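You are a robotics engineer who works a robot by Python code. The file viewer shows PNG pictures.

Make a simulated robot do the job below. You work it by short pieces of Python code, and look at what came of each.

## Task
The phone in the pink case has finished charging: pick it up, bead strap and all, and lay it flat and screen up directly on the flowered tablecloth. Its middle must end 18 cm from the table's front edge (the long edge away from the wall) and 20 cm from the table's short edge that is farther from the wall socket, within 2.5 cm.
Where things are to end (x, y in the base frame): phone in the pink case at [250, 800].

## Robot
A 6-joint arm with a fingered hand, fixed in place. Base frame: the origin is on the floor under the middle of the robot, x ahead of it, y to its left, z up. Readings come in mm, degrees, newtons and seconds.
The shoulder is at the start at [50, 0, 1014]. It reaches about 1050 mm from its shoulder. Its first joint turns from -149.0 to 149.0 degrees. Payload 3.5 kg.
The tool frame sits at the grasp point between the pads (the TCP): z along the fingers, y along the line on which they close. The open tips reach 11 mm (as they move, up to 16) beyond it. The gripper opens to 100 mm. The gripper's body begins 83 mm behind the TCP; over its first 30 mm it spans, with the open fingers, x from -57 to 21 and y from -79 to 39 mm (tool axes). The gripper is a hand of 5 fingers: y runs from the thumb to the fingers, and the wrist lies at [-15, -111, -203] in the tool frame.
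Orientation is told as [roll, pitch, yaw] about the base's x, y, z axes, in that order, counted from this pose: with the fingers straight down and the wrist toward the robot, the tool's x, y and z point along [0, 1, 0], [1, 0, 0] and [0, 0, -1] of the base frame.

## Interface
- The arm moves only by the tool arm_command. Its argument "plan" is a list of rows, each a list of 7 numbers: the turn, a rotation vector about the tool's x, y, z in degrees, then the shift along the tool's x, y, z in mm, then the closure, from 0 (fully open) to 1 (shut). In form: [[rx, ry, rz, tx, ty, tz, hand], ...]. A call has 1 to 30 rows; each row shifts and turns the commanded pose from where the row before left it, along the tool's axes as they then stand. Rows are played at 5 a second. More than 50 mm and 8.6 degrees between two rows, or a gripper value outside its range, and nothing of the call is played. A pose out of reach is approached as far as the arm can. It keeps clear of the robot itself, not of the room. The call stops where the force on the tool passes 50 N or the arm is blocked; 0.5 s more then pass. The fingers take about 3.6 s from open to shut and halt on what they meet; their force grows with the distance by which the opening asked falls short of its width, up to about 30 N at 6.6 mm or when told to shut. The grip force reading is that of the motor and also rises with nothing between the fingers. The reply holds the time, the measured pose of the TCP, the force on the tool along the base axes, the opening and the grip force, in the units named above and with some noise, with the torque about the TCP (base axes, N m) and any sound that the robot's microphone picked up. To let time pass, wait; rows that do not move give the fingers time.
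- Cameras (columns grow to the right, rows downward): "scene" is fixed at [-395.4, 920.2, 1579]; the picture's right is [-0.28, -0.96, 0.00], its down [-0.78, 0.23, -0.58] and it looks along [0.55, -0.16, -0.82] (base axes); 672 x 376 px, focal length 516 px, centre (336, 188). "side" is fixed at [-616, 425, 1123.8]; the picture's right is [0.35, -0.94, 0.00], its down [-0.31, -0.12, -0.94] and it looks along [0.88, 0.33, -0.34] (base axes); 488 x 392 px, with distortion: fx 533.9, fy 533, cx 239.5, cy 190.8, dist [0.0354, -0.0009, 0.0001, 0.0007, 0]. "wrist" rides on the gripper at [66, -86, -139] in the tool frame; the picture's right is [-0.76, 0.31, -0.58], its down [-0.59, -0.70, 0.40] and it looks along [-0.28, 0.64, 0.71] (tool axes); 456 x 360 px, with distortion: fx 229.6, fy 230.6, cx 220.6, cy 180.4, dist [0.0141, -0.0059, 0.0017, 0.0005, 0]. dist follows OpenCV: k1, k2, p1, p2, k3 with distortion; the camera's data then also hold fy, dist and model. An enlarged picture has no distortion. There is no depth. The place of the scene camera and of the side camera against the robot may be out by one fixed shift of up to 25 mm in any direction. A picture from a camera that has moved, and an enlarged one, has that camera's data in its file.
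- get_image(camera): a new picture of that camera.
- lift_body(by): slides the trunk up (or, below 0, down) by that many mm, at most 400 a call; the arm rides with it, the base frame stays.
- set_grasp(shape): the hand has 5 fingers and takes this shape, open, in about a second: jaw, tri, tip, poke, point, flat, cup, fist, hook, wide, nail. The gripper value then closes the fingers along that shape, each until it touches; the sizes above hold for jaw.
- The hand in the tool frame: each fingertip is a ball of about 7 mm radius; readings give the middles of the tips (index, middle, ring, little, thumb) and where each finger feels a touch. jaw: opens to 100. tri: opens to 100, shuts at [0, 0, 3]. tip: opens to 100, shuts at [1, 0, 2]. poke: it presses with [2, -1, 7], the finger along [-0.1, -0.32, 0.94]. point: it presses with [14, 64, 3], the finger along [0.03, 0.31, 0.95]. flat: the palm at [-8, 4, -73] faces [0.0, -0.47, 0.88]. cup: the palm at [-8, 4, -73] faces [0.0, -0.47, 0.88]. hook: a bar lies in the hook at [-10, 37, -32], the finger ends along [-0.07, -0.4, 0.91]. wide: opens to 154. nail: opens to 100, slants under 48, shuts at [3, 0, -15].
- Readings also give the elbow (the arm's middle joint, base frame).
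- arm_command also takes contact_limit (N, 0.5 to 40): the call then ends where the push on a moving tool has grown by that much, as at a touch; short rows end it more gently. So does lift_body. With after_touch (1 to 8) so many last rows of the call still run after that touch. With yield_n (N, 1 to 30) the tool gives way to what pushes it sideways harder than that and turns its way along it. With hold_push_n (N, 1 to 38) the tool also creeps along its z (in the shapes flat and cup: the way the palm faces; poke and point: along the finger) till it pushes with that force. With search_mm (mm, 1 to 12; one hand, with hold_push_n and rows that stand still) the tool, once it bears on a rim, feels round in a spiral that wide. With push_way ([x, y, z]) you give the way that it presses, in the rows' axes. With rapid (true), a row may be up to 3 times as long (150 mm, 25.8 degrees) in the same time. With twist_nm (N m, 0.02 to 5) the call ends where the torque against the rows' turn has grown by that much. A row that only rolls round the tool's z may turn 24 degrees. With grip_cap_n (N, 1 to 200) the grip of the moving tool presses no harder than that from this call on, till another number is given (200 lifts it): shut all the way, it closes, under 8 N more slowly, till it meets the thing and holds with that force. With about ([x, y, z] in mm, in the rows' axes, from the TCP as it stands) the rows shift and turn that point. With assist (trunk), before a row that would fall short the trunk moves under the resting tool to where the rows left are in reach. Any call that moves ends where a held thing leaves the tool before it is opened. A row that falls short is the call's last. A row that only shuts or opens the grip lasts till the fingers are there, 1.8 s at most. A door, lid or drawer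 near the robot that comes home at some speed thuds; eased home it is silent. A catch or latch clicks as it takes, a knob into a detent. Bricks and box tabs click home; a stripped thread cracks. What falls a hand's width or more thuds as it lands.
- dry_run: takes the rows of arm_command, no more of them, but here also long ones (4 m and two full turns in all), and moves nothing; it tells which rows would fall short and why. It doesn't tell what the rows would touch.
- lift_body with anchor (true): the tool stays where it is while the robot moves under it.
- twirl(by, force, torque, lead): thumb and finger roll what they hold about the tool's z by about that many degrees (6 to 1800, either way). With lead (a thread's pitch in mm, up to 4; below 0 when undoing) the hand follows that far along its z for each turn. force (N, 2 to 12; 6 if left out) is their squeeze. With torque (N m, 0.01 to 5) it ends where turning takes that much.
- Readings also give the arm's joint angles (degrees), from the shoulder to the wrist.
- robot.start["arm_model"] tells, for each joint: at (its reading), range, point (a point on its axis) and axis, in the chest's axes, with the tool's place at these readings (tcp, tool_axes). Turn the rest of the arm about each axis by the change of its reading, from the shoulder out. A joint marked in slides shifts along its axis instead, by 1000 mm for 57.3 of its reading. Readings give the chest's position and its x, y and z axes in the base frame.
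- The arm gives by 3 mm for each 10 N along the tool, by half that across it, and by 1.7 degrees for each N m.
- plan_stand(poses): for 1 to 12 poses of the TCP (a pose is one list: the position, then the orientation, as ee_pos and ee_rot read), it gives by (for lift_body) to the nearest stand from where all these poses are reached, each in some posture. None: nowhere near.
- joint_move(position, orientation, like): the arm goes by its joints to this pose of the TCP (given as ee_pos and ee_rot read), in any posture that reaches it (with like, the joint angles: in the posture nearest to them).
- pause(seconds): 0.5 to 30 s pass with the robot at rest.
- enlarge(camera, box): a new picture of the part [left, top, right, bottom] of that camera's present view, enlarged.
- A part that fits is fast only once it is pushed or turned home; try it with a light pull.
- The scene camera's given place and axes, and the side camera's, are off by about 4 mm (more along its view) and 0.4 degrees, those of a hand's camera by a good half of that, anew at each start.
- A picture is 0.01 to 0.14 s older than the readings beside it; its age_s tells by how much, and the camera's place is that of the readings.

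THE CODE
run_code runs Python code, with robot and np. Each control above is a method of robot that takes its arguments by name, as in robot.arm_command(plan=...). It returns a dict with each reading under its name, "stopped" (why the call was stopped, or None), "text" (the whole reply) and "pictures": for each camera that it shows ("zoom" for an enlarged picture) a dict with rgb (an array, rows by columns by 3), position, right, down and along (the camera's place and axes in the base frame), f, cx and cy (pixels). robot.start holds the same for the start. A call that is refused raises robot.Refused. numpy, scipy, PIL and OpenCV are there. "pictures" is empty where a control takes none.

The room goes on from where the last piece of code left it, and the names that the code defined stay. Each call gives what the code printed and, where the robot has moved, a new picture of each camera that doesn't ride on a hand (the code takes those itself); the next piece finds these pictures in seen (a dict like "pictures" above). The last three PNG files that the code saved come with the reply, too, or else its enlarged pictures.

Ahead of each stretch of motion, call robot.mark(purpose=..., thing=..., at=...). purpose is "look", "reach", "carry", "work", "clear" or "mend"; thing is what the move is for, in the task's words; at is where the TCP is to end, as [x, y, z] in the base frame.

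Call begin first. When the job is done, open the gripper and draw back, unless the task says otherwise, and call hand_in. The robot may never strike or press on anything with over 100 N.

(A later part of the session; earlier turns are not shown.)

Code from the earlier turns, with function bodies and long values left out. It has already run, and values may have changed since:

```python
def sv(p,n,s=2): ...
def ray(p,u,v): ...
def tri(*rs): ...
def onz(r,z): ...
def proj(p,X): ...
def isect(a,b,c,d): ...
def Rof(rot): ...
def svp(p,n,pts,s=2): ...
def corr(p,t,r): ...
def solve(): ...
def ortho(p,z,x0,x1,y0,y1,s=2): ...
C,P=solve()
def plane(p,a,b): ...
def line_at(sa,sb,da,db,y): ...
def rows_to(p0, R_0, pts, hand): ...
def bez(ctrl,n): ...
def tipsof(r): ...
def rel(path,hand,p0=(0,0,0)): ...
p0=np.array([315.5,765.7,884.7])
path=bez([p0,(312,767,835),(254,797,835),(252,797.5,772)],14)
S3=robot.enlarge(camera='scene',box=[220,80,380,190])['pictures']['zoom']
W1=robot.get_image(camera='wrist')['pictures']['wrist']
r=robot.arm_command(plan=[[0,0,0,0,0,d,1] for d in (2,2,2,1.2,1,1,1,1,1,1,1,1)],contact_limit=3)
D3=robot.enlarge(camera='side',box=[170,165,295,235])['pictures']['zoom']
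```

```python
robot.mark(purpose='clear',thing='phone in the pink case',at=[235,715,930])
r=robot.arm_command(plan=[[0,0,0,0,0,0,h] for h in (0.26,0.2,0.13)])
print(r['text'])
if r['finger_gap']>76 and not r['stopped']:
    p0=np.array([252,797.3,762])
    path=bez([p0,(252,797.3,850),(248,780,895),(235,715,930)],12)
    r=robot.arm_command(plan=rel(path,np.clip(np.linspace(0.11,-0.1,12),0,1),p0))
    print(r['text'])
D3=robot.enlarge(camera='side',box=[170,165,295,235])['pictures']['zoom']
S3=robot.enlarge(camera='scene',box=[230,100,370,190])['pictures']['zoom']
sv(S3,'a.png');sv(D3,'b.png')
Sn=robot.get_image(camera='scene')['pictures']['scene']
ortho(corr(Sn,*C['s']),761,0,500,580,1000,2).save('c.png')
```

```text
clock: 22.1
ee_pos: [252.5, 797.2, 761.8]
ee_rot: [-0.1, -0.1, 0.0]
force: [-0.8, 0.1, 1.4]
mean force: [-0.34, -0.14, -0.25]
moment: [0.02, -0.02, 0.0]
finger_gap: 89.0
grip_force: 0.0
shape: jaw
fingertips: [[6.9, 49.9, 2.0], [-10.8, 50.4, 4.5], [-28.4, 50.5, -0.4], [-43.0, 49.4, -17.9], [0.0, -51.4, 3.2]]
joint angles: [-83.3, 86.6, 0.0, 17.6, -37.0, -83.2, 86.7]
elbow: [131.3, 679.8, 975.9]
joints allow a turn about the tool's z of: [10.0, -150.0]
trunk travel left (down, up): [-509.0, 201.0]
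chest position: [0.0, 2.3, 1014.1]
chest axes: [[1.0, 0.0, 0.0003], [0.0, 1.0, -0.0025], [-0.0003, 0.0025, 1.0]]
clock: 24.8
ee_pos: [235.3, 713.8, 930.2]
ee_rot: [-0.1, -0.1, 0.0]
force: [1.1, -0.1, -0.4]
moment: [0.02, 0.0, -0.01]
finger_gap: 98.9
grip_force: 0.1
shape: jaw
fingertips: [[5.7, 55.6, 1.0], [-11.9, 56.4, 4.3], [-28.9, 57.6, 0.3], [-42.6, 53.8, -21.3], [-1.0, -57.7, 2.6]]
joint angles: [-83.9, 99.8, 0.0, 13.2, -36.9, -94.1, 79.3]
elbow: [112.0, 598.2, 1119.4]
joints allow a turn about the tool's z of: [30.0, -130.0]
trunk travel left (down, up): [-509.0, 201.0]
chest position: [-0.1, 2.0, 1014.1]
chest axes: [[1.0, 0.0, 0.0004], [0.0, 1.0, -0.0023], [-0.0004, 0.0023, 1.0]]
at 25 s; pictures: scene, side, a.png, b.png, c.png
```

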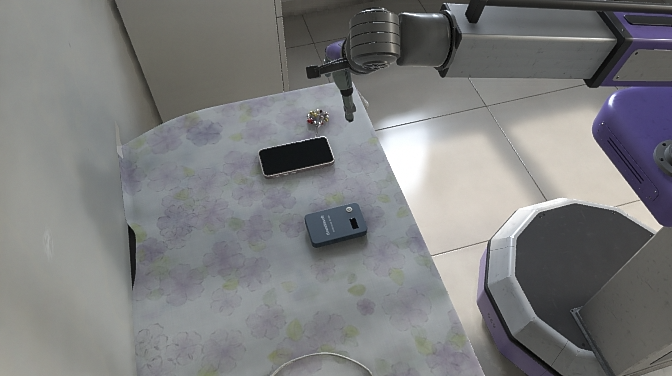

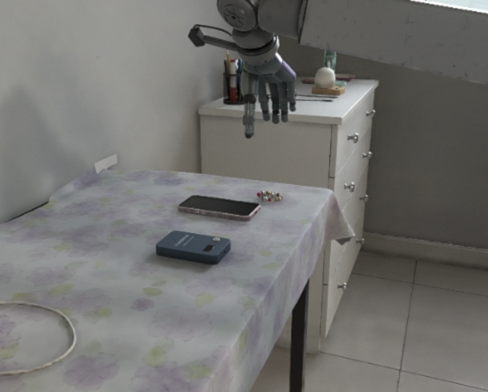

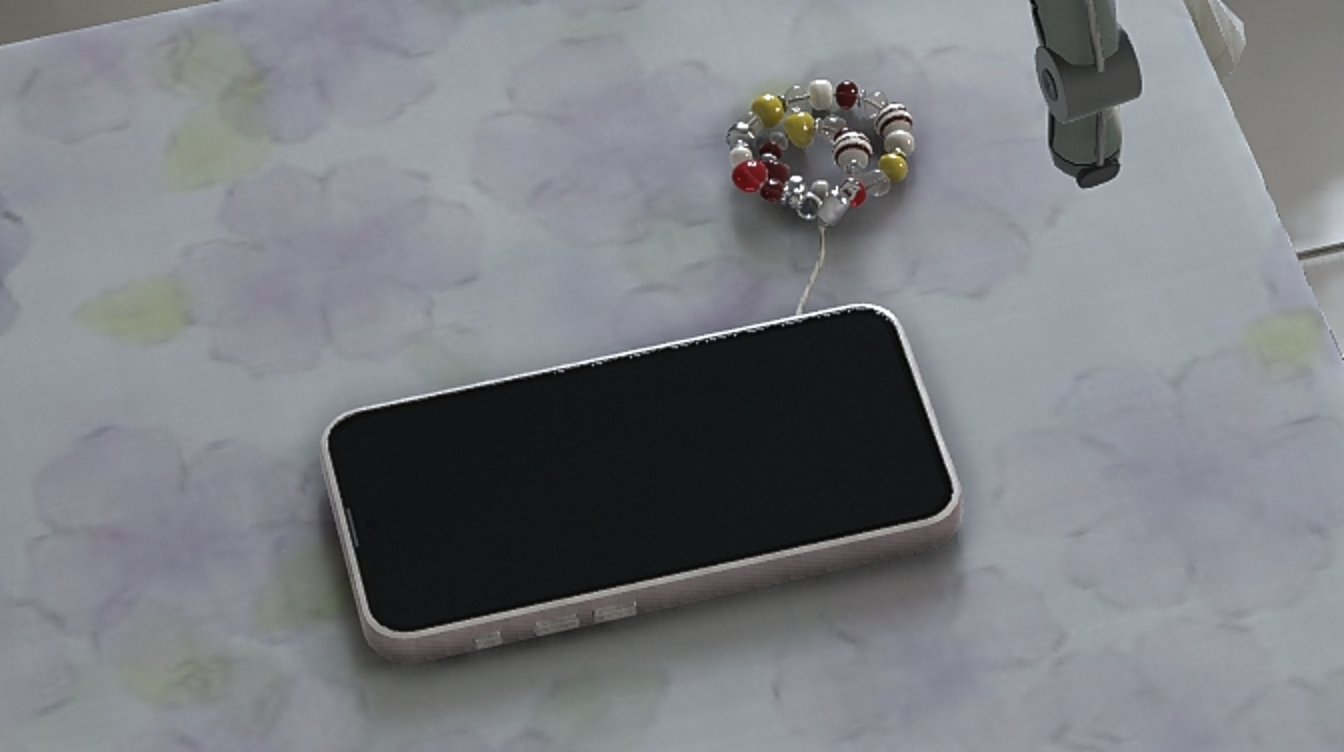

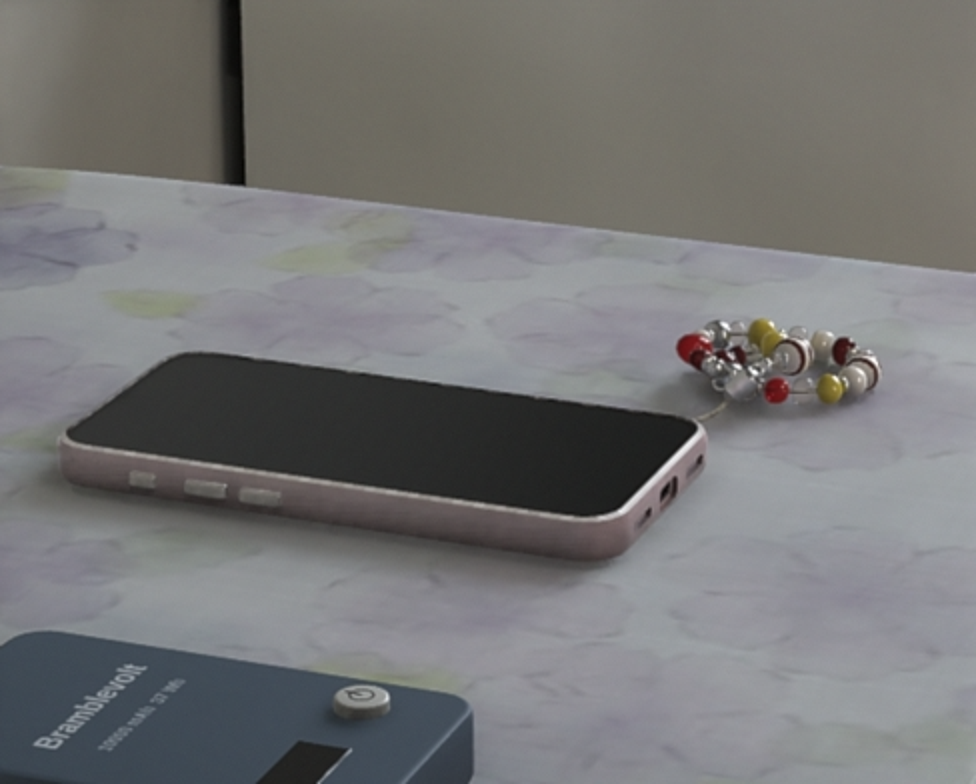

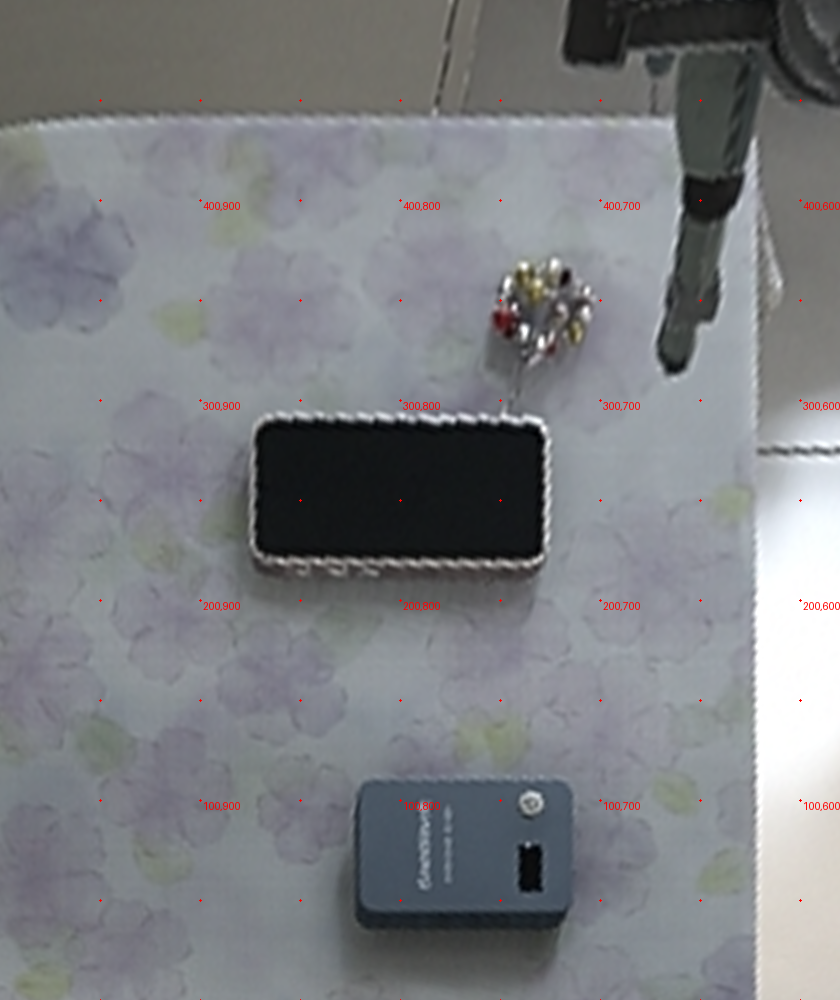

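Request:
hand_in()

```text
Handed in.
```

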